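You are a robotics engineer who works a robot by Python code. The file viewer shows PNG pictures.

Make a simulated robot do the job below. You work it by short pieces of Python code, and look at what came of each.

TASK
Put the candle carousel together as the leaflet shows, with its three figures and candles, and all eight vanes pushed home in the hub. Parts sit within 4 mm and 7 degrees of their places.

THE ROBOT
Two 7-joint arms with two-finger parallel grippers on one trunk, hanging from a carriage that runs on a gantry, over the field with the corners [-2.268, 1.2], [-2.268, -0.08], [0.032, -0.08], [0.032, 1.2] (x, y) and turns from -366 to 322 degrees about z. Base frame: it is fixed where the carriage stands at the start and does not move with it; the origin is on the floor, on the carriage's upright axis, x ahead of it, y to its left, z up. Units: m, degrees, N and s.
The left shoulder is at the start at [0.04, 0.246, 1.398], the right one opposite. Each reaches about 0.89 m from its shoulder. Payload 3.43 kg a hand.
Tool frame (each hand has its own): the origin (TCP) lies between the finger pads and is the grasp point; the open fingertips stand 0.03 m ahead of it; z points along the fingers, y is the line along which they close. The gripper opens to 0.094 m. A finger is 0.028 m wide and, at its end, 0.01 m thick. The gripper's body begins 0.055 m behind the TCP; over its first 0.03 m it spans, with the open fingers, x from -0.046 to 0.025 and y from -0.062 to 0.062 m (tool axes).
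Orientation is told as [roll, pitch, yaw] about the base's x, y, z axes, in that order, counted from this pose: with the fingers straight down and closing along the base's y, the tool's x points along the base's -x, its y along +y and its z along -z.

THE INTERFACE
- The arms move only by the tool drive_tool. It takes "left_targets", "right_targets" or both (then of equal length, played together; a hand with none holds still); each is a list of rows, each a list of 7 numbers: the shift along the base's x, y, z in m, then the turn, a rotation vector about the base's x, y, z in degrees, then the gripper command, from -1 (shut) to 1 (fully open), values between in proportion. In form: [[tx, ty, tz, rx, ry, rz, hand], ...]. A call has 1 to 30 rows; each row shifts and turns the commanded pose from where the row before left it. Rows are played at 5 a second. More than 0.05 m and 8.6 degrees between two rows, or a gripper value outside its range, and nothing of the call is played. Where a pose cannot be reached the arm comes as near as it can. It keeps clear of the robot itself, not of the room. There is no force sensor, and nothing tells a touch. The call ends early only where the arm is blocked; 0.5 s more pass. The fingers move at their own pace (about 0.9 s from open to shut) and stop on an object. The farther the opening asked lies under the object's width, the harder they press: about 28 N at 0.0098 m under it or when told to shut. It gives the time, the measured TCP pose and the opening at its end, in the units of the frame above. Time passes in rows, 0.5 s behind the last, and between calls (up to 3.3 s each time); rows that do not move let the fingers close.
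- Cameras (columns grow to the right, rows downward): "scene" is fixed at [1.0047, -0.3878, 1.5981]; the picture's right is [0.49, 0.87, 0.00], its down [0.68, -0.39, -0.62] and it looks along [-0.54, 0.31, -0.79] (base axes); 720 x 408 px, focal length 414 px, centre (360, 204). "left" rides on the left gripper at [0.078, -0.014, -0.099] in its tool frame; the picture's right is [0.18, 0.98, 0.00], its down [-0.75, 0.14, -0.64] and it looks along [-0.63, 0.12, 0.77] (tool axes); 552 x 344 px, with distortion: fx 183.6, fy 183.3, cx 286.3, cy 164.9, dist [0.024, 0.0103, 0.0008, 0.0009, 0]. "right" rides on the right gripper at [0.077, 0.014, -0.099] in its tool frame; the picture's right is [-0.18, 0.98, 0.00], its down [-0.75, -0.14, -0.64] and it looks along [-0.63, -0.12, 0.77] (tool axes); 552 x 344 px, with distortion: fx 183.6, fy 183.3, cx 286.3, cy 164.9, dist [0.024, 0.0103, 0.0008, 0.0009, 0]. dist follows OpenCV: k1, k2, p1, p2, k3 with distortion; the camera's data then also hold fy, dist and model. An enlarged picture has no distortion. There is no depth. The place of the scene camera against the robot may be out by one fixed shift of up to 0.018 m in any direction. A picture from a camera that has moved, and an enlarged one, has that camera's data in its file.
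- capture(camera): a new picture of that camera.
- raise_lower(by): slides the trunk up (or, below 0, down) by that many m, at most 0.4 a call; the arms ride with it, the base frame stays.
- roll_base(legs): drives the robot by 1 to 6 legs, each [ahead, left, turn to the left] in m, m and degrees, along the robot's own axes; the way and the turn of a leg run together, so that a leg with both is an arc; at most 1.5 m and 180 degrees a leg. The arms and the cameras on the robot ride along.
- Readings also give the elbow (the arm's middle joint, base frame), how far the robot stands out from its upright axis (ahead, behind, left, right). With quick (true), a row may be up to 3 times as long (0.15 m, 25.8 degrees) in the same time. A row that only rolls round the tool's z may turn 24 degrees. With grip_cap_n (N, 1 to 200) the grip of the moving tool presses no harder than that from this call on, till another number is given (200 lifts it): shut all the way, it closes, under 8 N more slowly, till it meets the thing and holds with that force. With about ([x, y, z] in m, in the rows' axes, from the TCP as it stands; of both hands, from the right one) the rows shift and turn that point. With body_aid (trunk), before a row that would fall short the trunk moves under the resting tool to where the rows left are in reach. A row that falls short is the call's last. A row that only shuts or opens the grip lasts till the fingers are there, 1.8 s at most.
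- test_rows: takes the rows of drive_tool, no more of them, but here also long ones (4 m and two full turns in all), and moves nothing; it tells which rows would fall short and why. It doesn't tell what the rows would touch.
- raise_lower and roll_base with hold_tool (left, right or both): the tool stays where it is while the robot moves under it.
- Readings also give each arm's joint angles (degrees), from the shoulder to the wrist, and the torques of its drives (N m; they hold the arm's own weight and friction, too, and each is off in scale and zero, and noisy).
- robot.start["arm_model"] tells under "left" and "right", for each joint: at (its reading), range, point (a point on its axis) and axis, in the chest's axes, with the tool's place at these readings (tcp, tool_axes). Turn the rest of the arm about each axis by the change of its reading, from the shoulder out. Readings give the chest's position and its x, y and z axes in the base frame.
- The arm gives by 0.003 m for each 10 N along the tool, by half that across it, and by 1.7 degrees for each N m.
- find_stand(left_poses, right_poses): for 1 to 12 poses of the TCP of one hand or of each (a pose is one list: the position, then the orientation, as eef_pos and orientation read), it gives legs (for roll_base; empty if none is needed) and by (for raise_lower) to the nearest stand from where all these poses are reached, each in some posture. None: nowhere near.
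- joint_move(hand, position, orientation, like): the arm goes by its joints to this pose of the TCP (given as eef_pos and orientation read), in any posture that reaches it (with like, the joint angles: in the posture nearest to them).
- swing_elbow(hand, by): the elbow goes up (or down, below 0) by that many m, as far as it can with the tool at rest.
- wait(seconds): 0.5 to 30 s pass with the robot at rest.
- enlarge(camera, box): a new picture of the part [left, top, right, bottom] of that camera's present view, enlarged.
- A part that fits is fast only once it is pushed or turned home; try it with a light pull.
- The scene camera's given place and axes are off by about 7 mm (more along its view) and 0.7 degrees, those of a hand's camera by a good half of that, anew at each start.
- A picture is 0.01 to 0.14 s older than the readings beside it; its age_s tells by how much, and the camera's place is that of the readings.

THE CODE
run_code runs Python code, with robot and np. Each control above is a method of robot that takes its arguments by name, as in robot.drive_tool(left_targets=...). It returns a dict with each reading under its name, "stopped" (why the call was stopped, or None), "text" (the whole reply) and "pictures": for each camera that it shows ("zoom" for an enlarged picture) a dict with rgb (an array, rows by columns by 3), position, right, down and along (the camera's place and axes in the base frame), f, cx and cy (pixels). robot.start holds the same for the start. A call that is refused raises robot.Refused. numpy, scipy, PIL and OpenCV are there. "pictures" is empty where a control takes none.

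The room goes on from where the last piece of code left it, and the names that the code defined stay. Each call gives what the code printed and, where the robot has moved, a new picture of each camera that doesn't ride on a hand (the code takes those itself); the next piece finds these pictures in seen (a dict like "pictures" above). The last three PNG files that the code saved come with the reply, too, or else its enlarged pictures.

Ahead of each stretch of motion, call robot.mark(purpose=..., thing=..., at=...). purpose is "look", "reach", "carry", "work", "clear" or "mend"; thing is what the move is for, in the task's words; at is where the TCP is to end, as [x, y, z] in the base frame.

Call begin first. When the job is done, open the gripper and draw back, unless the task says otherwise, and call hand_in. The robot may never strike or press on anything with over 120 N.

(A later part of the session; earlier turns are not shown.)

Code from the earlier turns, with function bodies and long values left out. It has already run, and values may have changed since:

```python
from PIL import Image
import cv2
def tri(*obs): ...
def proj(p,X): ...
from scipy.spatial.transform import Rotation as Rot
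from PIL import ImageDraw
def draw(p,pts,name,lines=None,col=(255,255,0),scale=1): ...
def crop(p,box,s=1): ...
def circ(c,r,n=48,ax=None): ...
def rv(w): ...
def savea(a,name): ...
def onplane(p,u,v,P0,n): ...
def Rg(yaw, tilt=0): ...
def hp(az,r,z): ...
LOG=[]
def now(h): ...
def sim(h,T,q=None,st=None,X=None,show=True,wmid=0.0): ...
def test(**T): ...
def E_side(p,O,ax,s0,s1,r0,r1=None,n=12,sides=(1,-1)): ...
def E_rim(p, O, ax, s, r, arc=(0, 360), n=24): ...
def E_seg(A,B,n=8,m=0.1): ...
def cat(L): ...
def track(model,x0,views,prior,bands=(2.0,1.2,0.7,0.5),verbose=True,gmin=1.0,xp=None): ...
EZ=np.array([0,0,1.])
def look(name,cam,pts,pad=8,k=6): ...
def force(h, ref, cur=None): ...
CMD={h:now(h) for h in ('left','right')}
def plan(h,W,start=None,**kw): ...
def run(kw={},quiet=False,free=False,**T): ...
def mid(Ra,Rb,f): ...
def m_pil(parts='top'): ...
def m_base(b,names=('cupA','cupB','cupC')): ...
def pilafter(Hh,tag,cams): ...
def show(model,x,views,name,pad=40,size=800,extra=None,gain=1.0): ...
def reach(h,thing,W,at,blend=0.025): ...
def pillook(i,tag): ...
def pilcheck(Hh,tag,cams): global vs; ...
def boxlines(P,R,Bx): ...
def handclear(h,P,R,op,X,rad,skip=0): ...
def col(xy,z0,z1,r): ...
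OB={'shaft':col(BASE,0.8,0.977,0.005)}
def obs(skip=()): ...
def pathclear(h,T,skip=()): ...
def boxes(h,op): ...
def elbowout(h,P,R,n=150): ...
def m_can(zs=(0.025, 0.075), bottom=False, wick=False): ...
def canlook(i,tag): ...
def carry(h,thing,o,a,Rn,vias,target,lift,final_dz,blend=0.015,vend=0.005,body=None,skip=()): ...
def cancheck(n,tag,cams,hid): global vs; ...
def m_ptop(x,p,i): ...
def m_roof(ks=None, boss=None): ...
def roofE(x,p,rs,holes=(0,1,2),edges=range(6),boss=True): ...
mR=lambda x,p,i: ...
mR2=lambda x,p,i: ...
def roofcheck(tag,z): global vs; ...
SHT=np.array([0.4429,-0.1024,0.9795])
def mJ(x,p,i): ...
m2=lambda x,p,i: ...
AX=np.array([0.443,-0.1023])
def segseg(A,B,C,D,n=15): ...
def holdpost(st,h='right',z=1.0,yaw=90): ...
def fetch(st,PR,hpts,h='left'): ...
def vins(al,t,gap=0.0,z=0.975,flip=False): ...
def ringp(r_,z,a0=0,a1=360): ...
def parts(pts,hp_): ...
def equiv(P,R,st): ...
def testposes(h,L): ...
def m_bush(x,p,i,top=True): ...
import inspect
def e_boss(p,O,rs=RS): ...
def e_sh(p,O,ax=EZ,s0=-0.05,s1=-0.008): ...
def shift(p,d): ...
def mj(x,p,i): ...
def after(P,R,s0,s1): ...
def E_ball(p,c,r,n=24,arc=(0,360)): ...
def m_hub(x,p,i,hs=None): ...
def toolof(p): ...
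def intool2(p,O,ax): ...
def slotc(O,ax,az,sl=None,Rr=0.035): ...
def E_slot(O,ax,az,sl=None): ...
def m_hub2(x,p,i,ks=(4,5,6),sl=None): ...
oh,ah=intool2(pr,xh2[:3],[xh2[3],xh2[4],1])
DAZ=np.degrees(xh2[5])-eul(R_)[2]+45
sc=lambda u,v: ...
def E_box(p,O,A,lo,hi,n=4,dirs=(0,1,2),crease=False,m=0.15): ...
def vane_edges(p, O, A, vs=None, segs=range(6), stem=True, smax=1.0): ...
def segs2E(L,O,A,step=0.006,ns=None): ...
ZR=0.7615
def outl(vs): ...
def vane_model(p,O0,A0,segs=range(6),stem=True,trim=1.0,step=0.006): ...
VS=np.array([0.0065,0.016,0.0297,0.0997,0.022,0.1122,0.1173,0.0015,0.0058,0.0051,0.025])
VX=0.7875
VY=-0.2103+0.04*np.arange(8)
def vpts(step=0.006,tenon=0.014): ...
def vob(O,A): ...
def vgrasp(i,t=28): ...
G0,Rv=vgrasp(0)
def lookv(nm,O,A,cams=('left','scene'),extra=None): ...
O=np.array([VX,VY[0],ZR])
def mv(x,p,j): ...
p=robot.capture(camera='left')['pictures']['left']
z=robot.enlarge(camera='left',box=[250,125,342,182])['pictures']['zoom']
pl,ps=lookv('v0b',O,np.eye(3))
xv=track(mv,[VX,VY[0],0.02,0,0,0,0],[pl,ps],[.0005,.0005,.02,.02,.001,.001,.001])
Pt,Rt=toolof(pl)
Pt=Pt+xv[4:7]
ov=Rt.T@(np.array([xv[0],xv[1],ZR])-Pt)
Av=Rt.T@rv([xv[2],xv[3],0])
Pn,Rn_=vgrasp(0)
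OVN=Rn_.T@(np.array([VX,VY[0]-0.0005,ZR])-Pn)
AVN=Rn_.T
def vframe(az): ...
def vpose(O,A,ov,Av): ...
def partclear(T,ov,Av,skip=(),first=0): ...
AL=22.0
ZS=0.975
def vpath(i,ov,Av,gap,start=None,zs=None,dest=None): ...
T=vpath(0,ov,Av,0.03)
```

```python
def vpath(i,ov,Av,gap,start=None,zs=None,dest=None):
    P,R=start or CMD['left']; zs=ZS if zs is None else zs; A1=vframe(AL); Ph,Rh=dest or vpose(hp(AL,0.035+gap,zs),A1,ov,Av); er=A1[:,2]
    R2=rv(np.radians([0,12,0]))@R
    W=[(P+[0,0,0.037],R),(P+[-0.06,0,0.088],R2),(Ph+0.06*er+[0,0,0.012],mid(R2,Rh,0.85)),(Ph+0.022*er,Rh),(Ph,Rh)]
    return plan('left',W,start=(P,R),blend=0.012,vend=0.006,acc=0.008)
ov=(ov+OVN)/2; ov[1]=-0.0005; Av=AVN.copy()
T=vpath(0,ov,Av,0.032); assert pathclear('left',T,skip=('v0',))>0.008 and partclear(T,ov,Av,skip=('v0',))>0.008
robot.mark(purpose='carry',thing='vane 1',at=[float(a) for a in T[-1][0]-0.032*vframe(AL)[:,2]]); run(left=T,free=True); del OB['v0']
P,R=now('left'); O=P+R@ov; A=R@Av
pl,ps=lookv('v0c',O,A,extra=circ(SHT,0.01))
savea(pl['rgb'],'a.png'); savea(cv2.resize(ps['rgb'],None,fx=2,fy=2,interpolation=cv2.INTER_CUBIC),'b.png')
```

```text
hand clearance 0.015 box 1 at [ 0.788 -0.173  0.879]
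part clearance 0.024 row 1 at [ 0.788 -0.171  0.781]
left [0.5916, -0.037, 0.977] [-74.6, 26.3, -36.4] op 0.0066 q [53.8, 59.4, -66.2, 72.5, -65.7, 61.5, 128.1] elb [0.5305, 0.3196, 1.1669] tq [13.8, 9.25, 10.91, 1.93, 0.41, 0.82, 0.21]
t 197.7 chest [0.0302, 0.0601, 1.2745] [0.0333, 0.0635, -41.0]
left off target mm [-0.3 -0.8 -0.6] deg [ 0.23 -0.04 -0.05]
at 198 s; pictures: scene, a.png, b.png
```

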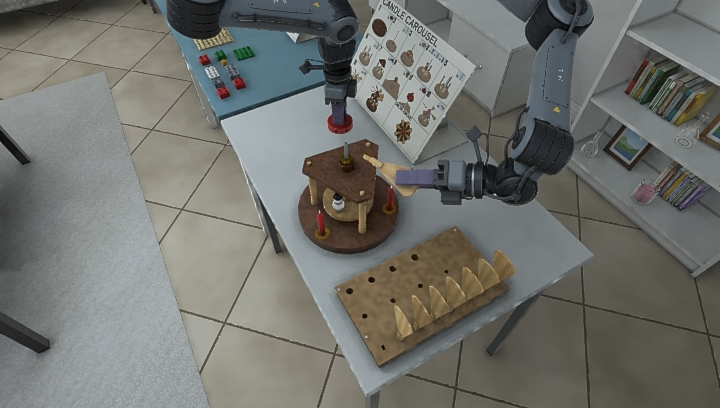

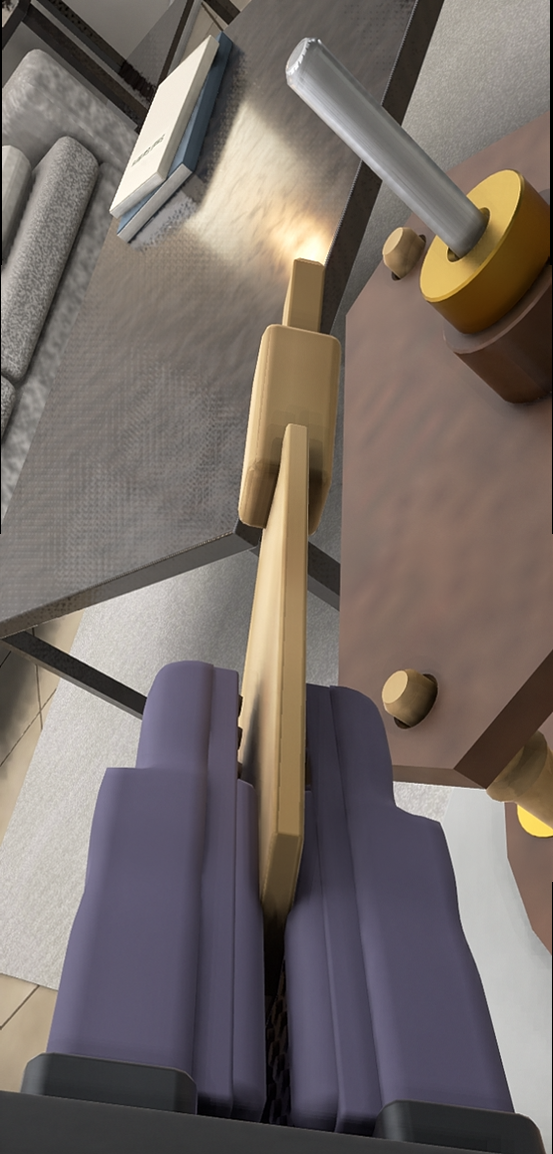

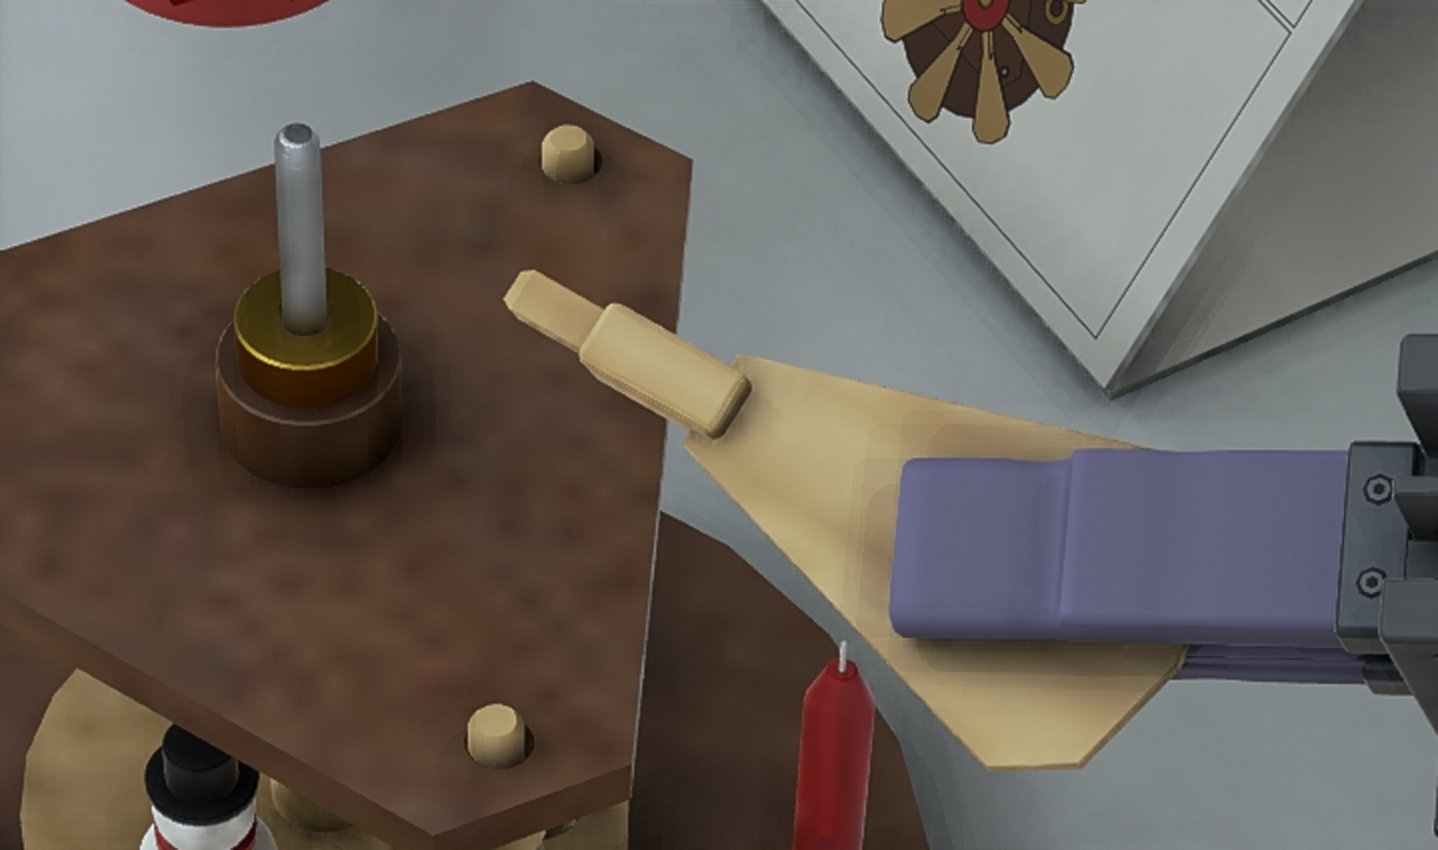

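```python
VS2=np.array([0.009,0.025,0.0297,0.0997,0.022,0.1122,0.1173,0.0015, 0.006,0.0052,0.027,0.0015, 0.004,0.0023,0.016,0.001,0.0025])
# 8..11 stem hu,hn,len,round; 12..16 tenon hu,hn,len,chamfer across,chamfer length
def sil(c,h1,h2,r,sg):
    # silhouette point of a rounded rectangle, seen from c (2d), side sg
    m=sg*np.array([-c[1],c[0]])/np.linalg.norm(c); return np.sign(m)*(np.array([h1,h2])-r)+r*m
def vane2(p,O0,A0,blade=None,tenon=True,tip=True,tl=None):
    c=A0.T@(p['position']-O0); sg=1 if c[1]>0 else -1; face=abs(c[1])>abs(c[0])*0.5
    blade=blade if blade is not None else ([(0,0.1,0.55),(5,0.05,0.9),(4,0.15,0.85),(3,0.35,0.9)] if face else [(0,0.03,0.97),(1,0.15,0.85)]); ch=[]
    Q0=outl(VS2)
    for k,t0,t1 in blade:
        a,b=Q0[k],Q0[k+1]; m=np.array([-(b-a)[1],(b-a)[0]]); fc=m@(c[[0,2]]-a)>0
        for n_ in (([sg,-sg] if not face else [-sg]) if fc else [sg]): ch.append((k,t0,t1,n_,max(3,int(np.linalg.norm(b-a)*(t1-t0)/0.004))))
    def f(O,A,vs=None):
        vs=VS2 if vs is None else vs; Q=outl(vs); L=[]; W=lambda u,n,s:O+A@np.array([u,n,s])
        for k,t0,t1,n_,n in ch:
            a=Q[k]+t0*(Q[k+1]-Q[k]); b=Q[k]+t1*(Q[k+1]-Q[k]); L.append(E_seg(W(a[0],n_*vs[7],a[1]),W(b[0],n_*vs[7],b[1]),n,0))
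        for s_ in (1,-1):
            q=sil(c[:2],vs[8],vs[9],vs[11],s_); L.append(E_seg(W(*q,0.003),W(*q,0.019),8,0))
            if tenon: q=sil(c[:2],vs[12],vs[13],0.0001,s_); L.append(E_seg(W(*q,-0.004 if not face else -0.003),W(*q,-(tl or 0.0125)),8,0))
        if face:
            q=sil(c[[1,2]],vs[9],0.01,vs[11],1); q=q if q[1]<0 else -q; L.append(E_seg(W(-0.003,q[0],0.01+q[1]),W(0.003,q[0],0.01+q[1]),4,0))
            if tenon and tip: L.append(E_seg(W(-0.002,sg*(vs[13]-vs[15])*(1 if c[2]>0 else -1),-vs[14]),W(0.002,sg*(vs[13]-vs[15])*(1 if c[2]>0 else -1),-vs[14]),4,0))
        else:
            q=sil(c[[0,2]],vs[8],0.01,vs[11],1); q=q if q[0]*c[0]>0 else -q; L.append(E_seg(W(q[0],-0.0035,0.01+q[1]),W(q[0],0.0035,0.01+q[1]),5,0))
            if tenon and tip: L.append(E_seg(W(-vs[12],-0.0015,-vs[14]+vs[16]),W(-vs[12],0.0015,-vs[14]+vs[16]),3,0))
            # the blade's widest corner shows as a crease
            L.append(E_seg(W(-vs[2],-0.0009,vs[3]),W(-vs[2],0.0009,vs[3]),3,0))
        return cat(L)
    return f
for nm,a,b in [('tenon tip',(516,285),(311,262)),('root +w',(740,356),(297,425))]:
    X,e=tri((ps,*sc(*a)),(pl,*b)); print(nm,A.T@(X-O),e.round(2))
for uv in [(740,356),(684,444),(988,768),(1082,766),(1178,668),(505,299),(528,270),(581,352),(612,303),(752,385),(716,438)]: print(uv,(A.T@(onplane(ps,*sc(*uv),O,A[:,1])-O)*1e3).round(1))
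print(A.T@(ps['position']-O),A.T@(pl['position']-O))
```

```text
tenon tip [ 0.      0.0012 -0.0176] [0.2 0.2]
root +w [-0.0076  0.0002  0.0255] [0.33 0.33]
(740, 356) [-7.8 -0.  25.4]
(684, 444) [ 9.7 -0.  25.3]
(988, 768) [ 30.8  -0.  101. ]
(1082, 766) [ 22.8   0.  114.2]
(1178, 668) [  1.5  -0.  119. ]
(505, 299) [  3.4   0.  -17.2]
(528, 270) [ -2.9  -0.  -16.5]
(581, 352) [ 4.8 -0.   0.2]
(612, 303) [-5.   0.   0.2]
(752, 385) [-4.6  0.  30. ]
(716, 438) [ 6.1  0.  29.7]
[ 0.0984 -0.7645  0.3526] [-0.1168 -0.0135  0.1525]
at 198 s; pictures: none, as the robot has not moved
```

```python
VS2[14]=0.017; VS2[10]=0.028; VS2[0]=0.0088; VS2[1]=0.0245
O0=O+A@[0.0009,0.0003,0.0003]
FM=[vane2(p,O0,A) for p in (pl,ps)]
def mv2(x,p,j):
    X,T=FM[j](O0+x[:3],rv(x[3:6])@A,x[9:] if len(x)>9 else None); return (X-x[6:9]*(j==0)),T
prv=[.0005,.0002,.0003,.0007,.0003,.0007,.0007,.0001,.0004,.0004,.0001,.0005,.0004,.0004,.001,.0001,.001]
xv=track(mv2,[0]*9+list(VS2),[pl,ps],[.002]*3+[.02]*3+[.0007]*3+prv,bands=(1.5,1.0,0.6,0.4),verbose=True); print((xv[9:]*1e3).round(2))
show(mv2,xv,[pl,ps],'a.png',size=1000,pad=25)
```

```text
fit [ 0.0011  0.0006 -0.0001 -0.0104 -0.0058 -0.0042 -0.     -0.0008 -0.0007  0.0092  0.0245  0.0299  0.1001  0.0217  0.1112  0.1178  0.0014  0.006
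  0.0058  0.028   0.0012  0.0041  0.0025  0.0187  0.001   0.0047] sd*1e3 [0.41 0.25 0.49 3.39 2.35 0.88 0.42 0.53 0.47 0.1  0.2  0.13 0.33 0.23 0.27 0.34 0.01 0.07 0.06 0.1  0.41 0.04 0.03 0.19 0.1  0.22] inliers ['68/85', '67/70']
[  9.24  24.48  29.94 100.06  21.67 111.2  117.85   1.35   5.97   5.83  28.     1.22   4.07   2.48  18.67   0.98   4.67]
at 198 s; pictures: a.png
```

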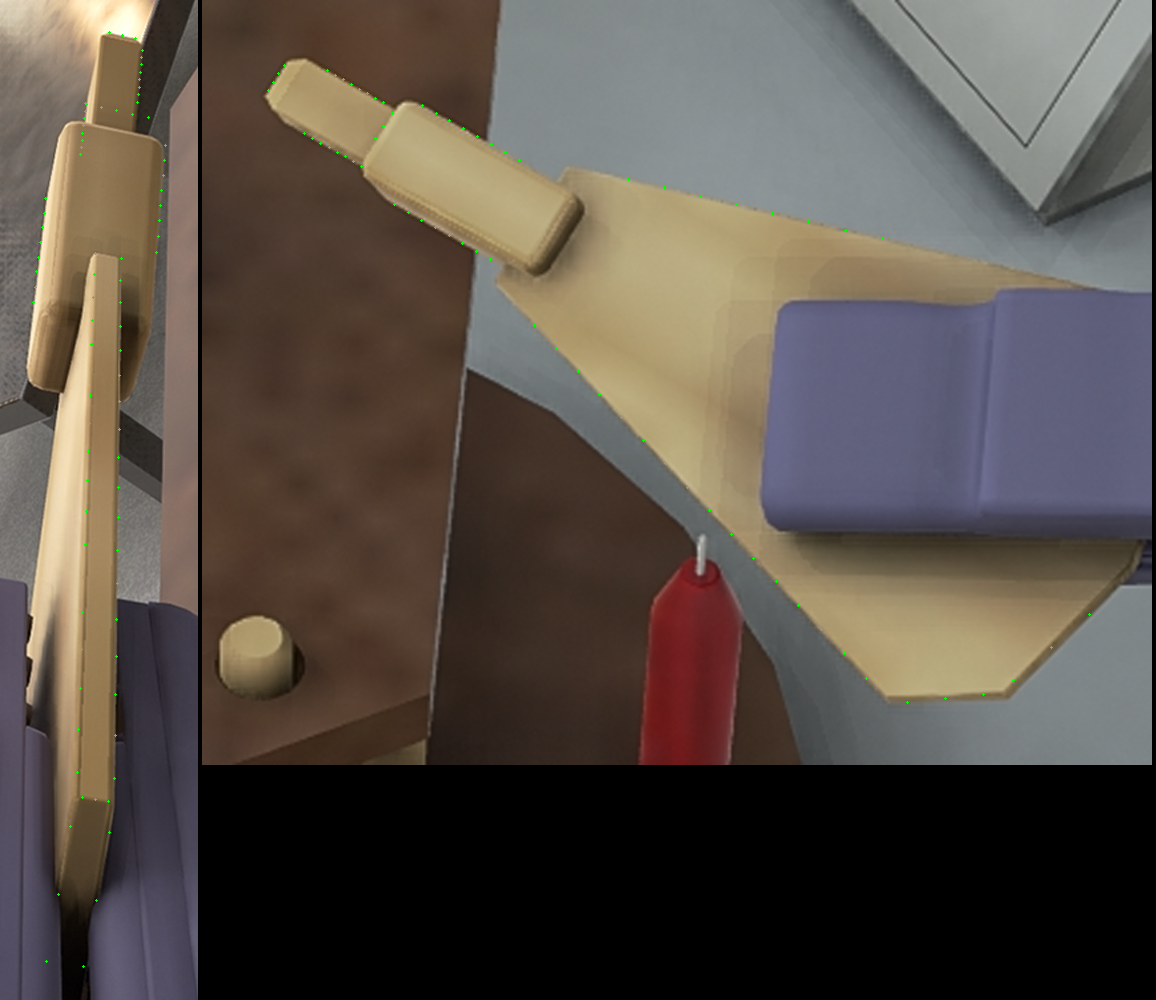

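```python
O1=O0+xv[:3]; A1=rv(xv[3:6])@A; pl2=shift(pl,xv[6:9])
def wire(O,A,vs):
    W=lambda u,n,s:O+A@np.array([u,n,s]); L=[]
    for hu,hn,s0,s1 in ((vs[8],vs[9],0,vs[10]),(vs[12],vs[13],-vs[14],0)):
        for s in (s0,s1): L.append([W(a*hu,b*hn,s) for a,b in ((1,1),(-1,1),(-1,-1),(1,-1),(1,1))])
    return L
def zoomat(p,X,half,size=900):
    u,v=proj(p,X); h=half*p['f']/((X-p['position'])@p['along']); return crop(p,[u-h,v-h,u+h,v+h],size/(2*h))
pl6=look('v0d','left',circ(O1,0.03,ax=A1[:,1]),pad=4,k=6); pl6=shift(pl6,xv[6:9])
ims=[]
for p in (pl6,ps):
    q=zoomat(p,O1+A1@[0,0,0.003],0.028); draw(q,[],'t.png',lines=wire(O1,A1,xv[9:]),col=(0,0,255)); ims.append(np.array(Image.open('t.png'))[:890,:890])
savea(np.hstack(ims),'a.png')
```

```text
at 198 s; pictures: t.png, a.png
```

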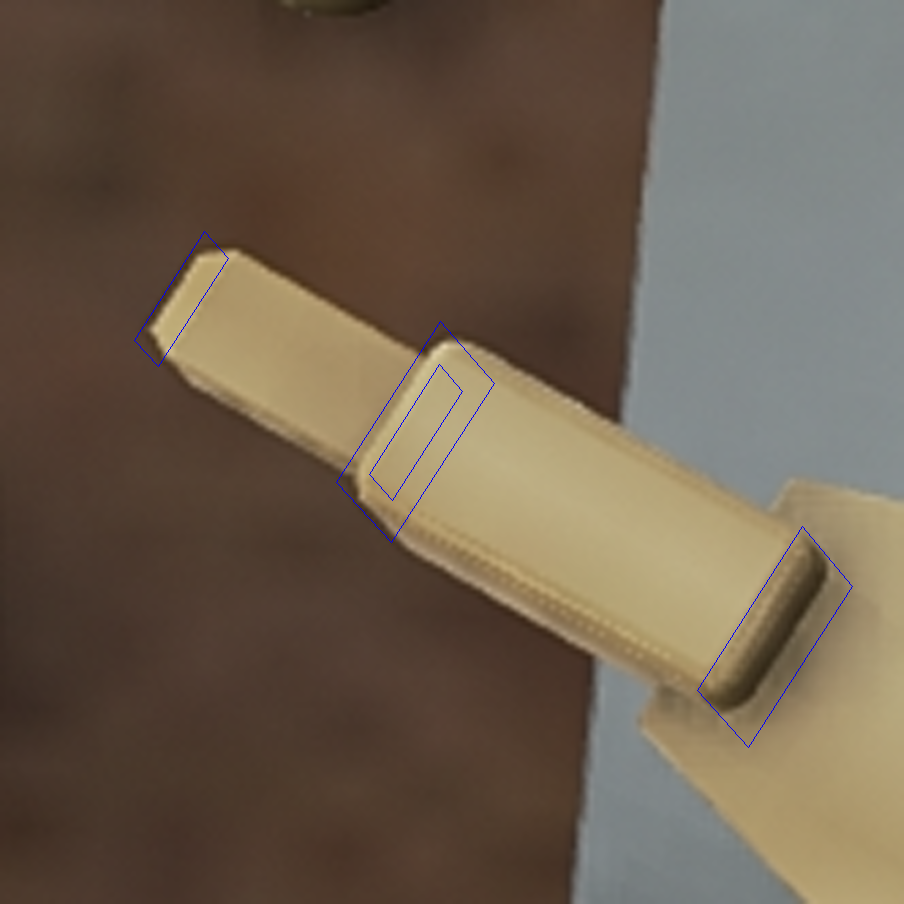

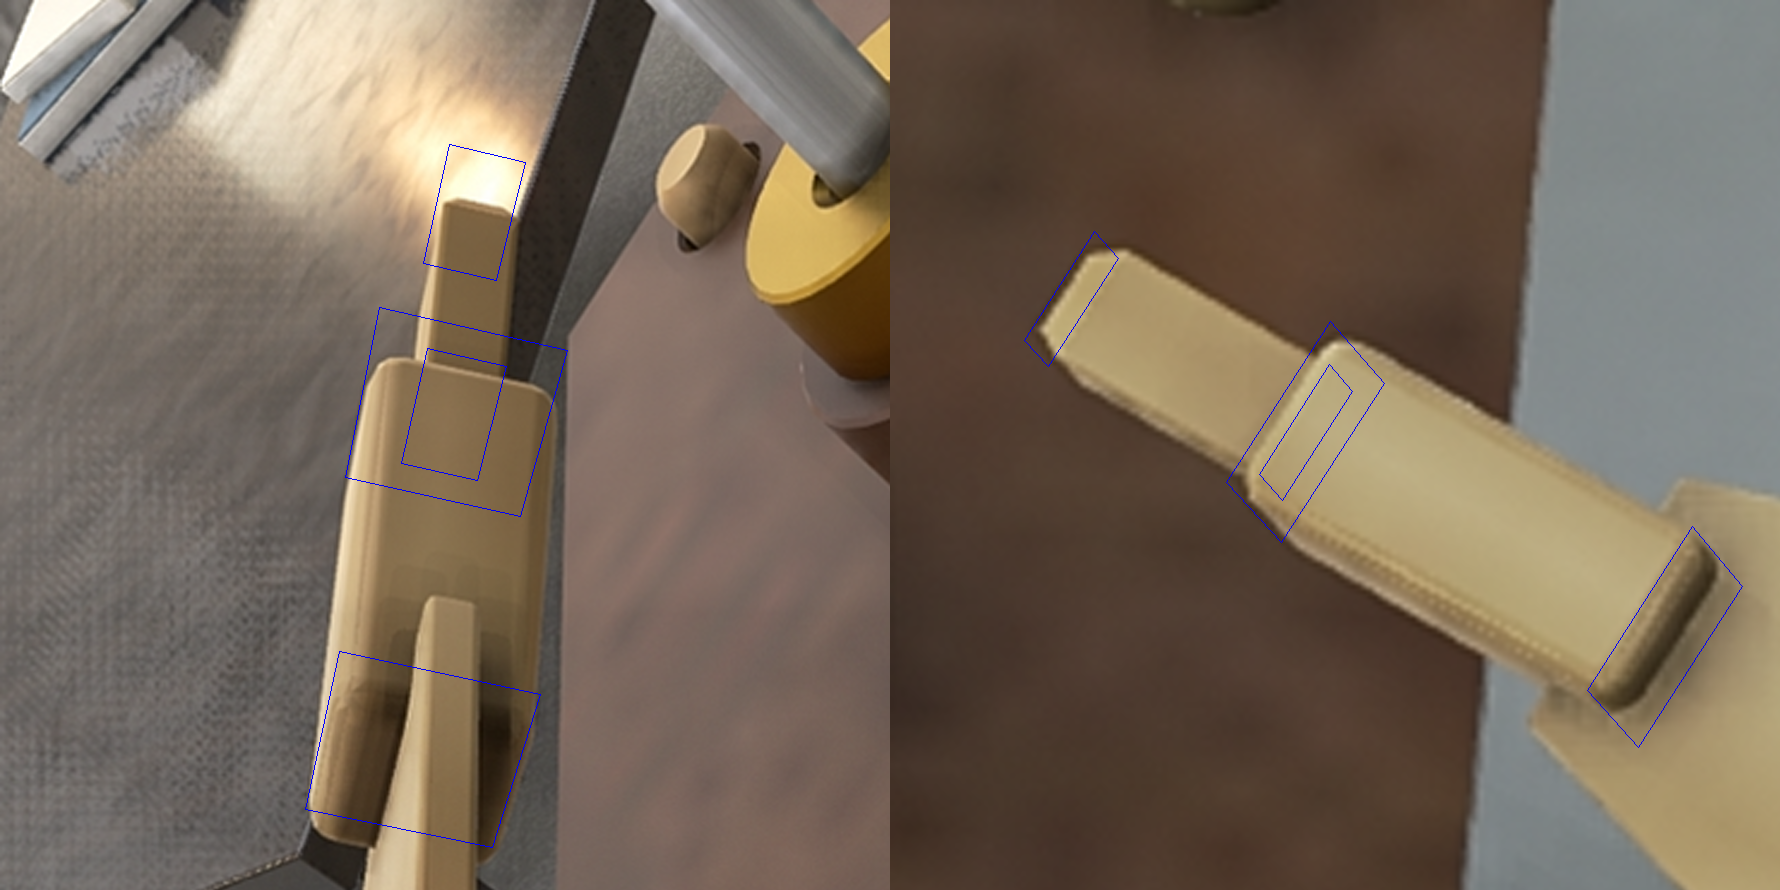

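```python
src=inspect.getsource(vane2).replace("W(-vs[12],-0.0015,-vs[14]+vs[16]),W(-vs[12],0.0015,-vs[14]+vs[16])","W(-vs[12]+vs[15],-0.001,-vs[14]),W(-vs[12]+vs[15],0.001,-vs[14])")
exec(src)
VS2=np.array([0.009,0.0245,0.030,0.100,0.0218,0.1115,0.1178,0.00145, 0.006,0.006,0.028,0.0015, 0.004,0.0025,0.018,0.0011,0.0025])
pl=look('v0e','left',vob(O1,A1)[:,:3],pad=6,k=6)
O0=O1+A1@[0,0,0.0003]; A=A1
FM=[vane2(p,O0,A) for p in (pl,ps)]
prv=[.0003,.0002,.0003,.0005,.0003,.0005,.0005,.0001,.0002,.0002,.0001,.0003,.0002,.0002,.0005,.0002,.0001]
xv=track(mv2,[0]*6+list(xv[6:9]-A@[0.0012,0,0.001]*1)+list(VS2),[pl,ps],[.002]*3+[.02]*3+[.002]*3+prv,bands=(2.5,1.5,1.0,0.6,0.4),verbose=True); print((xv[9:]*1e3).round(2))
def wirepic(views,O,A,name='a.png',half=0.028,c=None,more=(),vs=None):
    ims=[]
    for p in views:
        q=zoomat(p,O+A@[0,0,0.003] if c is None else c,half,size=min(900,1900//len(views))); im=Image.fromarray(q['rgb']); d=ImageDraw.Draw(im)
        for L,col in [(L,(0,0,255)) for L in wire(O,A,VS2 if vs is None else vs)]+[(L,(0,255,0)) for L in more]: d.line([tuple(a) for a in proj(q,np.array(L))],fill=col)
        ims.append(np.array(im))
    n=min(a.shape[0] for a in ims); savea(np.hstack([a[:n] for a in ims]),name)
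O1=O0+xv[:3]; A1=rv(xv[3:6])@A; wirepic([shift(pl,xv[6:9]),ps],O1,A1,vs=xv[9:])
Pt,Rt=toolof(shift(pl,xv[6:9])); print('hand',Pt,CMD['left'][0],'ov',Rt.T@(O1-Pt),np.degrees(Rot.from_matrix(Rt.T@A1@AVN.T).as_rotvec()))
```

```text
fit [-0.0012  0.0005 -0.0013  0.0235  0.0161  0.0036 -0.0015  0.0012 -0.0006  0.0092  0.0245  0.0297  0.0988  0.0216  0.111   0.1179  0.0014  0.0061
  0.0064  0.028   0.0017  0.0041  0.0024  0.0188  0.001   0.0025] sd*1e3 [0.72 0.46 0.9  3.28 2.49 0.85 0.67 0.77 0.84 0.1  0.2  0.11 0.28 0.22 0.28 0.3  0.01 0.05 0.04 0.1  0.27 0.04 0.05 0.18 0.2  0.1 ] inliers ['62/85', '67/70']
[  9.21  24.47  29.66  98.83  21.63 111.04 117.9    1.38   6.06   6.41  28.     1.67   4.13   2.43  18.77   1.04   2.5 ]
hand [ 0.5919 -0.0357  0.9761] [ 0.5918 -0.0364  0.9774] ov [ 0.0386 -0.      0.088 ] [-0.1022  0.1898 -1.0031]
at 198 s; pictures: a.png
```

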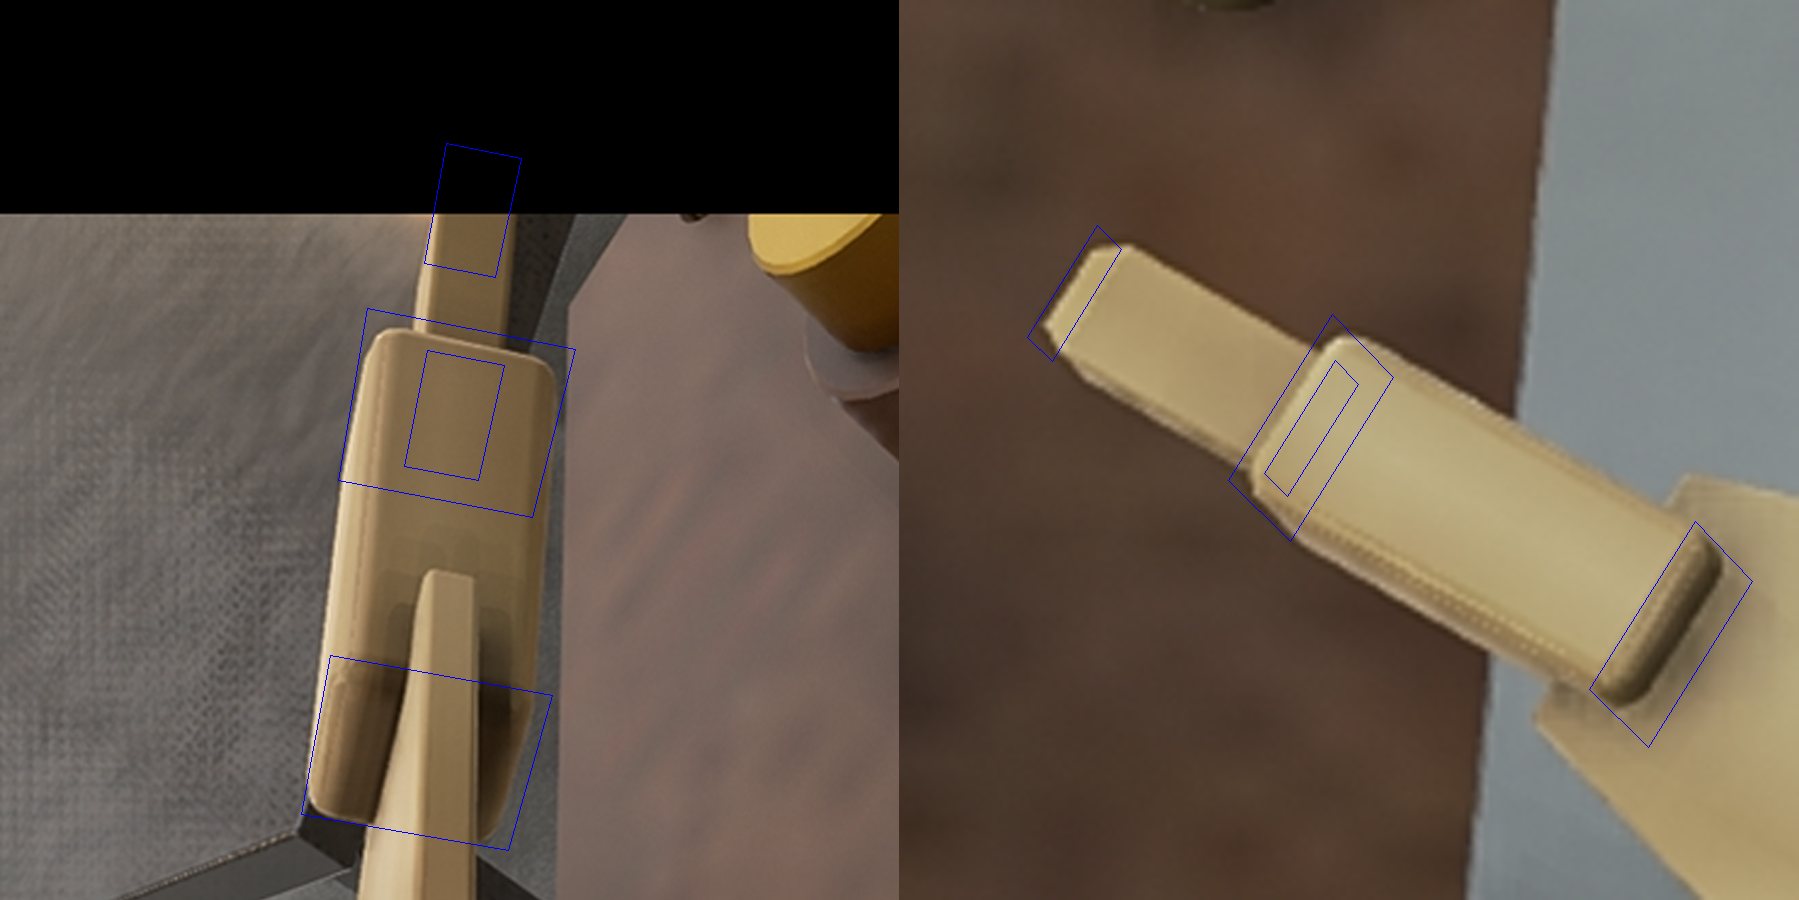

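```python
VS[:8]=VS2[:8]; VP=vpts(tenon=0.019)
pl=look('v0e','left',vob(O1,A1)[:,:3],pad=14,k=6)
def moved(p,d):
    # the hand camera after a small correction d (shift, rotvec) of its hand's pose
    c=toolof(p)[0]; Q=rv(d[3:6]); q=dict(p); q.update(position=c+d[:3]+Q@(p['position']-c),right=Q@p['right'],down=Q@p['down'],along=Q@p['along']); return q
def unmove(p,d,XT):
    c=toolof(p)[0]; Q=rv(d[3:6]); return (XT[0]-c-d[:3])@Q+c,XT[1]@Q
def vworld(pl,x,ov=OVN,Av=AVN):
    # x[0:6] vane in hand (vane axes), x[6:12] correction of the hand's pose
    P,R=toolof(pl); R=rv(x[9:12])@R; return P+x[6:9]+R@(ov+Av@x[:3]),R@Av@rv(x[3:6])
def mv3(x,p,j):
    O,A=vworld(pl,x); XT=FM[j](O,A,x[12:]); return unmove(pl,x[6:12],XT) if j==0 else XT
FM=[vane2(p,O1,A1) for p in (pl,ps)]
VS2[9]=0.0063
PV=[.002,.0004,.002,.004,.02,.004]; PH=[.001]*3+[.003]*3
xv=track(mv3,[0,0,0,0,0,0,-0.0015,0.0012,-0.0006,0,0,0]+list(VS2),[pl,ps],PV+PH+prv,bands=(2.5,1.5,1.0,0.6,0.4),xp=[0]*12+list(VS2)); print((xv[12:]*1e3).round(2))
O1,A1=vworld(pl,xv); wirepic([moved(pl,xv[6:12]),ps],O1,A1,vs=xv[12:]); show(mv3,xv,[pl,ps],'b.png',size=1000,pad=25)
```

```text
fit [-0.0001  0.0001  0.0001 -0.0019  0.0006  0.0041 -0.0007  0.0008  0.0003 -0.0005  0.001  -0.0022  0.0092  0.0245  0.0297  0.0992  0.0216  0.1111
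  0.1178  0.0014  0.006   0.0064  0.028   0.0015  0.0041  0.0024  0.0188  0.0013  0.0025] sd*1e3 [0.37 0.05 0.48 1.04 2.42 2.94 0.54 0.71 0.7  2.93 2.6  2.67 0.09 0.2  0.12 0.27 0.22 0.27 0.3  0.01 0.06 0.04 0.1  0.26 0.04 0.05 0.19 0.15 0.1 ] inliers ['63/85', '67/70']
[  9.16  24.48  29.74  99.22  21.65 111.1  117.85   1.36   6.01   6.36  28.     1.49   4.09   2.36  18.79   1.27   2.5 ]
at 198 s; pictures: a.png, b.png
```

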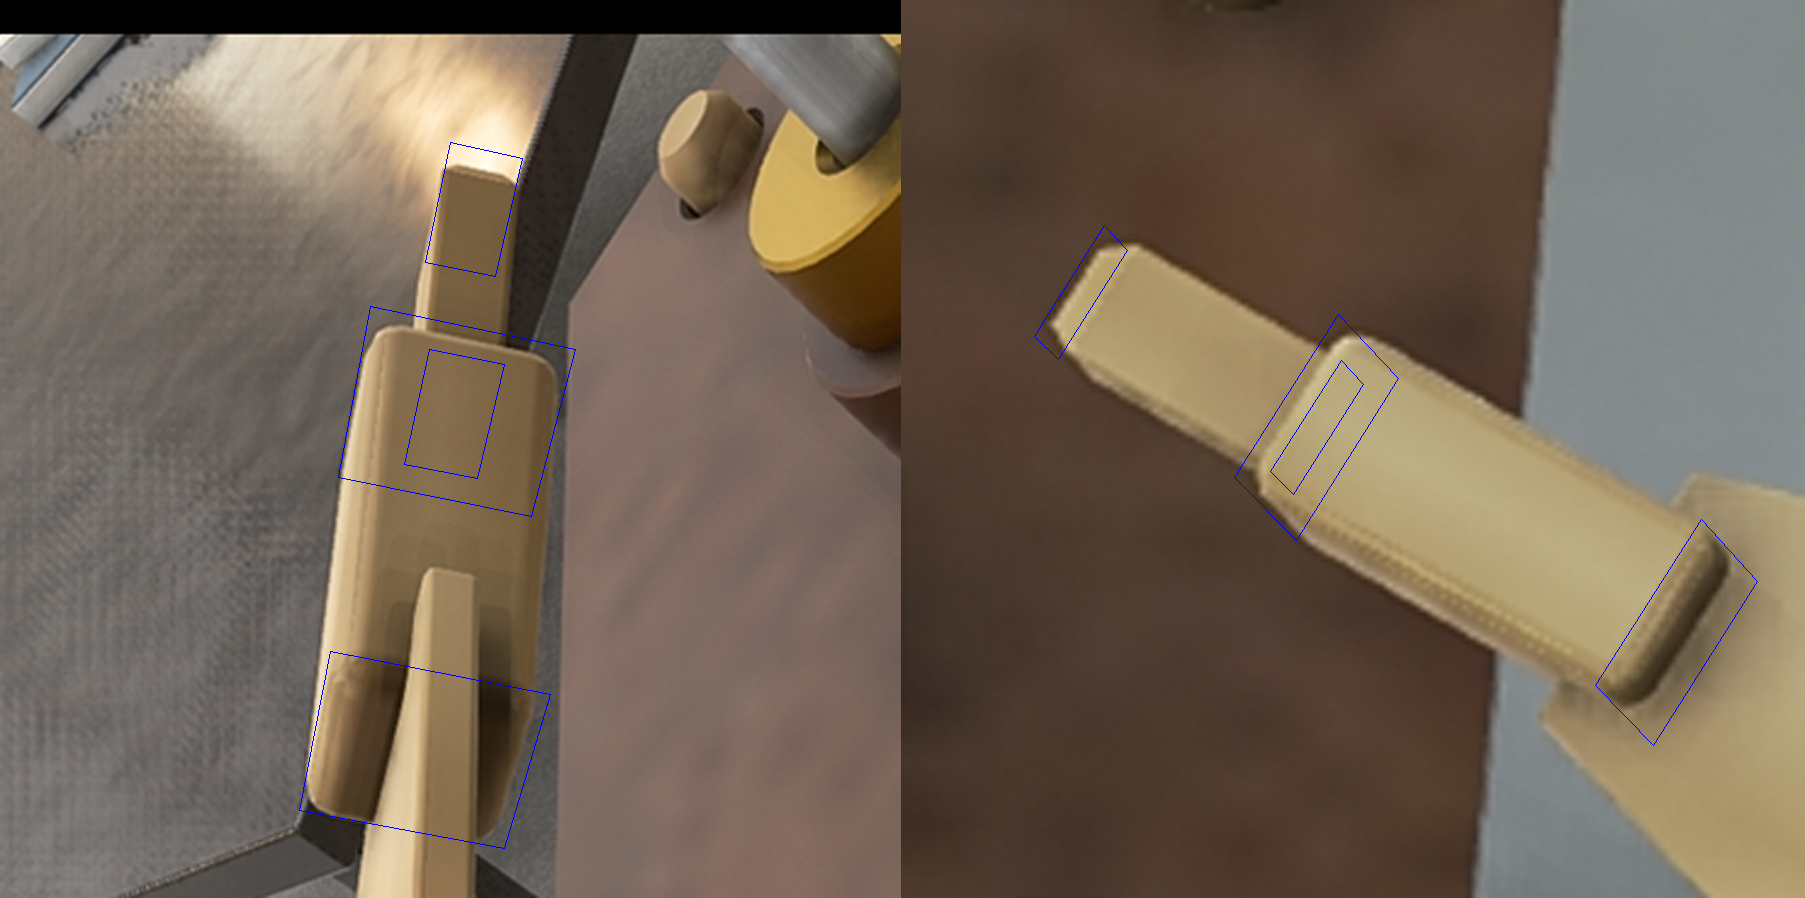

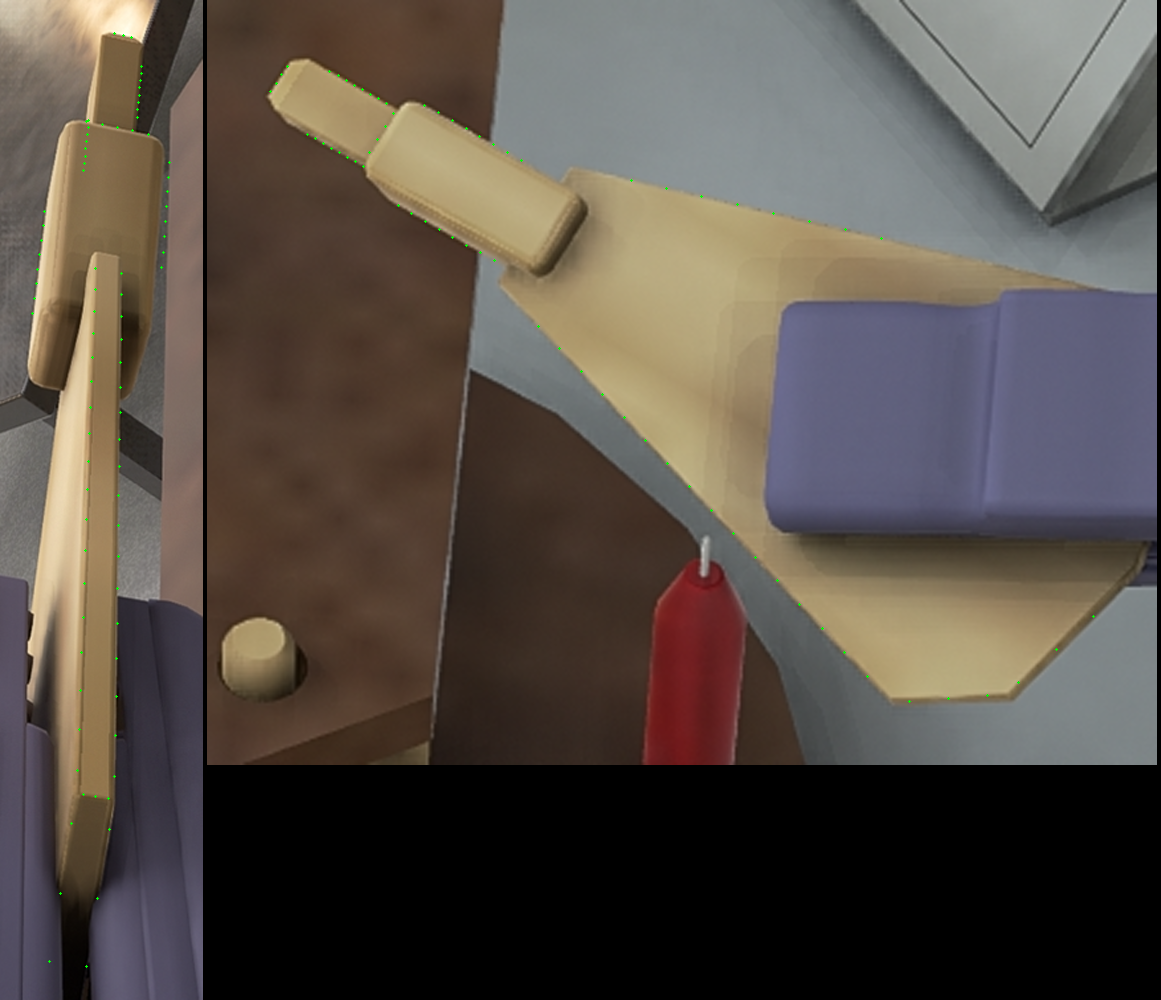

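```python
VS2=np.array([0.0092,0.0245,0.0298,0.0995,0.0217,0.1112,0.1178,0.00142, 0.006,0.006,0.028,0.0015, 0.004,0.0024,0.0186,0.0012,0.0025])
xv0=xv.copy(); OB['vh']=vob(O1,A1)
HY=AL-DAZ-45; print(HY)
tgh=np.array([SHT[0],SHT[1],SHT[2]+0.005])
hubbody=np.array([[0.028*np.cos(a),0.028*np.sin(a),0.009,0.012] for a in np.arange(12)*np.pi/6])
carry('right','hub',oh,np.array([0,0,-1.0])*0.6+ah*0.4,Rg(HY,0),[[0.29,-0.04,0.955],[0.41,-0.09,1.012],tgh+[0,0,0.02]],tgh,[0.003,-0.002,0.03],-0.018,body=hubbody,skip=('shaft',))
def lookh(nm,O,cams=('left','scene','right'),extra=None):
    X=np.vstack([circ(O,0.038),circ(O+[0,0,0.02],0.038)]+([] if extra is None else [extra])); return [look(nm+c[0],c,X,pad=8,k=(4 if c=='right' else 6)) for c in cams]
pl,ps,pr=lookh('hub2',tgh,extra=circ([*AX,0.925],0.02))
savea(pl['rgb'],'a.png'); savea(cv2.resize(ps['rgb'],None,fx=2,fy=2,interpolation=cv2.INTER_CUBIC),'b.png'); savea(pr['rgb'],'c.png')
```

```text
-18.05521620543432
[ 0.22  -0.006  0.814] [ 0.221 -0.007  0.823] [ 0.225 -0.009  0.844] [ 0.24  -0.016  0.871] [ 0.256 -0.024  0.898] [ 0.272 -0.031  0.925] [ 0.288 -0.039  0.951] [ 0.314 -0.05   0.966] [ 0.341 -0.061  0.979] [ 0.367 -0.072  0.992] [ 0.389 -0.081  1.002] [ 0.409 -0.089  1.01 ] [ 0.425 -0.096  1.009] [ 0.439 -0.101  1.005] [ 0.443 -0.102  0.995] [ 0.443 -0.102  0.987] [ 0.443 -0.102  0.985]
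right rows 16 maxerr 0.0001 q [101. -15. -98.  74. -82.  13. 156.] elbow [ 0.212 -0.271  1.331] min margin [ 67.   8.  35.  29.   0. 100.  16.] clear 0.212
hand clearance 0.037 box 0 at [ 0.491 -0.083  0.973]
part clearance 0.016
right [0.4433, -0.1031, 1.0336] [-0.1, 0.1, -18.1] op 0.0213 q [108.4, -15.5, -107.3, 77.6, -71.9, 22.2, 160.9] elb [0.2096, -0.2622, 1.3673] tq [19.64, 1.17, 11.38, -2.4, 0.19, -0.19, -0.37]
t 201.4 chest [0.0301, 0.06, 1.2749] [0.0333, 0.0635, -41.0]
right off target mm [-0.4 -0.4 -0.6] deg [-0.06  0.03 -0.04]
at 201 s; pictures: scene, a.png, b.png, c.png
```

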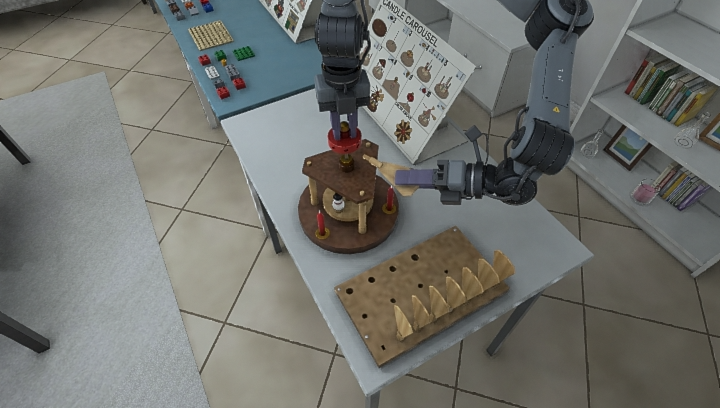

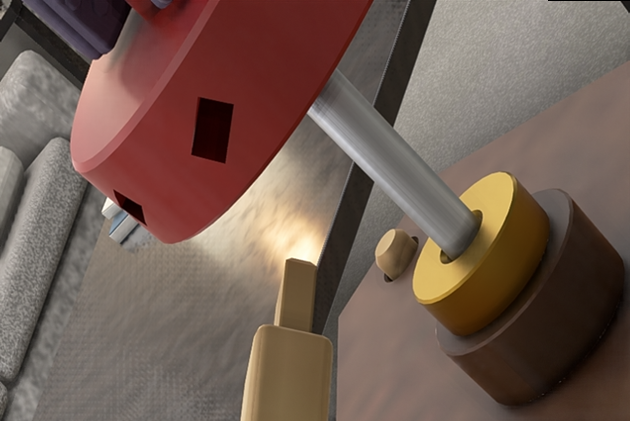

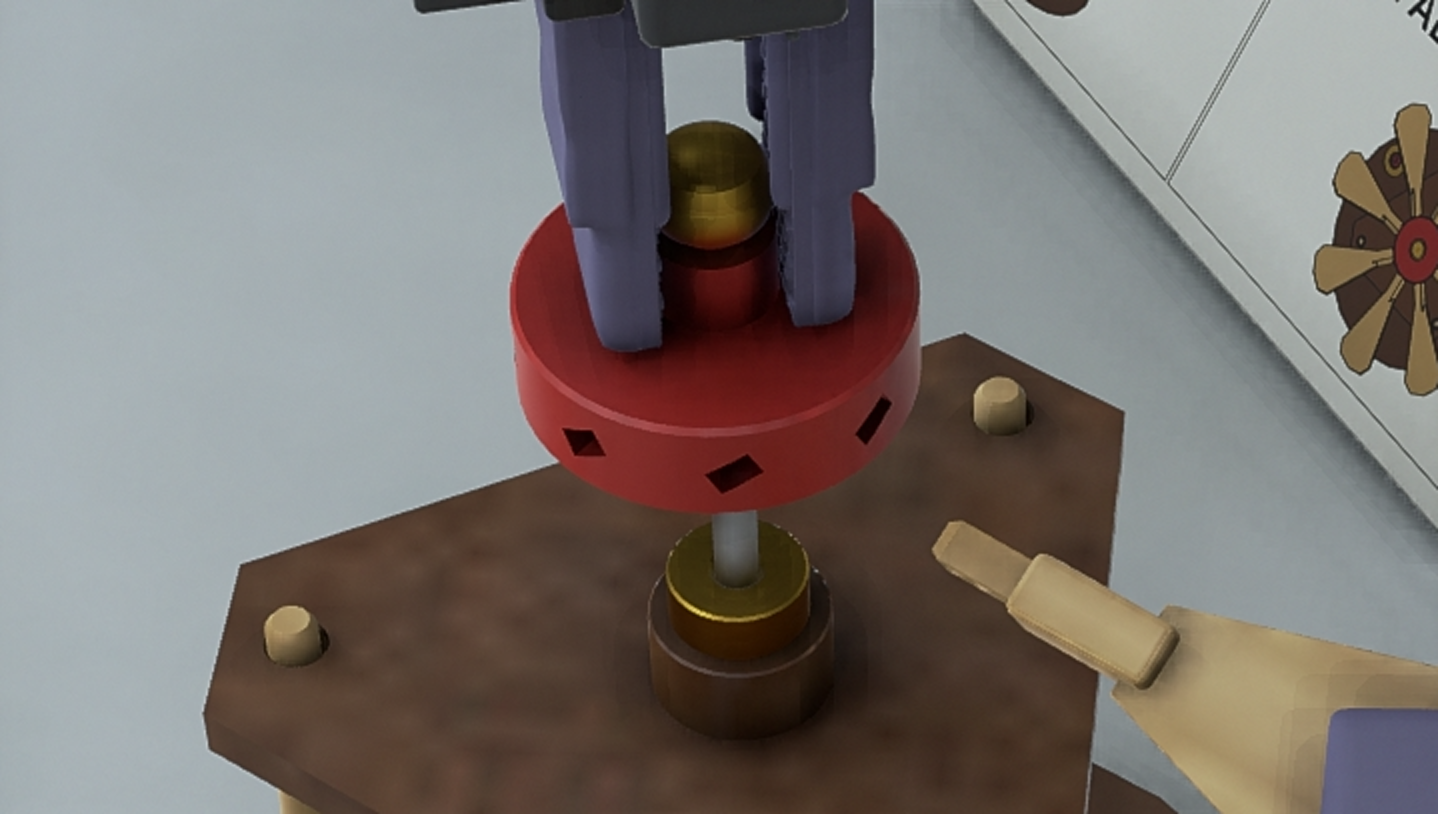

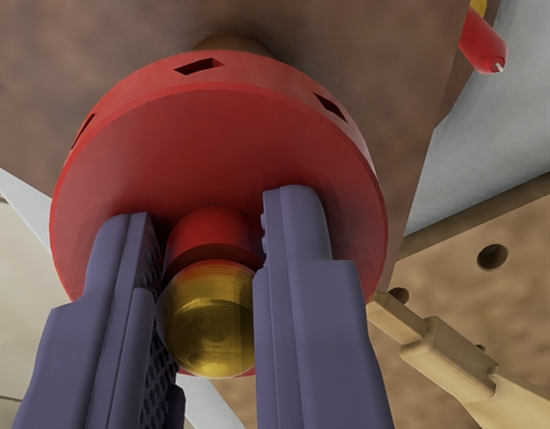

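```python
SL=np.array([0.0084,0.0051,0.009,np.radians(30)])
def hubE(p,O0,az0,skipaz=(),maxang=62,top=True):
    # edges of the hub as seen from p; skipaz: slots (deg) that are filled
    d=p['position']-O0; ca=np.degrees(np.arctan2(d[1],d[0])); wr=lambda a:(a+180)%360-180
    ks=[k for k in range(8) if abs(wr(np.degrees(az0)+45*k-ca))<maxang and all(abs(wr(np.degrees(az0)+45*k-s))>10 for s in skipaz)]
    def f(O,ax,az):
        ax=ax/np.linalg.norm(ax); L=[E_rim(p,O,ax,0.0003,0.0348,(-78,78),24),E_side(p,O,ax,0.002,0.016,0.035,n=5)]
        if top: L+=[E_rim(p,O,ax,0.0177,0.0348,(92,125),6),E_rim(p,O,ax,0.0177,0.0348,(235,268),6)]
        return cat(L+[E_slot(O,ax,az+k*np.pi/4) for k in ks])
    return f
def e_bush(p,O): return cat([E_rim(p,O,EZ,0,0.0124,(100,150),5),E_rim(p,O,EZ,0,0.0124,(210,260),5),E_side(p,O,EZ,-0.010,-0.001,0.0126,n=5),E_rim(p,O,EZ,-0.0111,0.0126,(-70,70),10),E_side(p,O,EZ,-0.026,-0.013,0.0166,n=5)])
FH=[hubE(p,tgh,np.radians(AL)) for p in (pl,ps)]
def mh(x,p,j):
    XT=cat([FH[j](x[:3],np.array([x[3],x[4],1]),x[5]),e_bush(p,x[6:9]),e_sh(p,np.array([x[9],x[10],SHT[2]]),s0=-0.04,s1=-0.012 if j==0 else -0.031)])
    return unmove(pl,x[11:17],XT) if j==0 else XT
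x0=[*tgh,0,0,np.radians(AL),0.4433,-0.102,0.9346,*SHT[:2],*xv0[6:12]]
xx=track(mh,x0,[pl,ps],[.002]*3+[.005,.005,.01]+[.001]*2+[.0005]+[.001]*2+PH,bands=(2.5,1.5,1.0,0.6,0.4)); print('hub-shaft',((xx[:2]-xx[9:11])*1e3).round(2),'az',np.degrees(xx[5]),'tilt',np.degrees(xx[3:5]))
show(mh,xx,[pl,ps],'a.png',size=900,pad=15)
Pt,Rt=toolof(pr); print('by right hand',Pt+Rt@oh,Rt@ah)
```

```text
fit [ 0.4424 -0.1037  0.9834  0.0006  0.0112  0.382   0.4438 -0.1022  0.9348  0.4436 -0.1024 -0.0008  0.0001  0.0014  0.0064 -0.0053 -0.0006] sd*1e3 [0.26 0.14 0.29 2.14 1.91 1.67 0.26 0.13 0.3  0.26 0.13 0.35 0.33 0.36 1.57 1.21 1.85] inliers ['77/142', '151/158']
hub-shaft [-1.17 -1.32] az 21.887646731751545 tilt [0.0363 0.6439]
by right hand [ 0.4426 -0.1027  0.9832] [-0.0003 -0.0035  1.    ]
at 201 s; pictures: a.png
```

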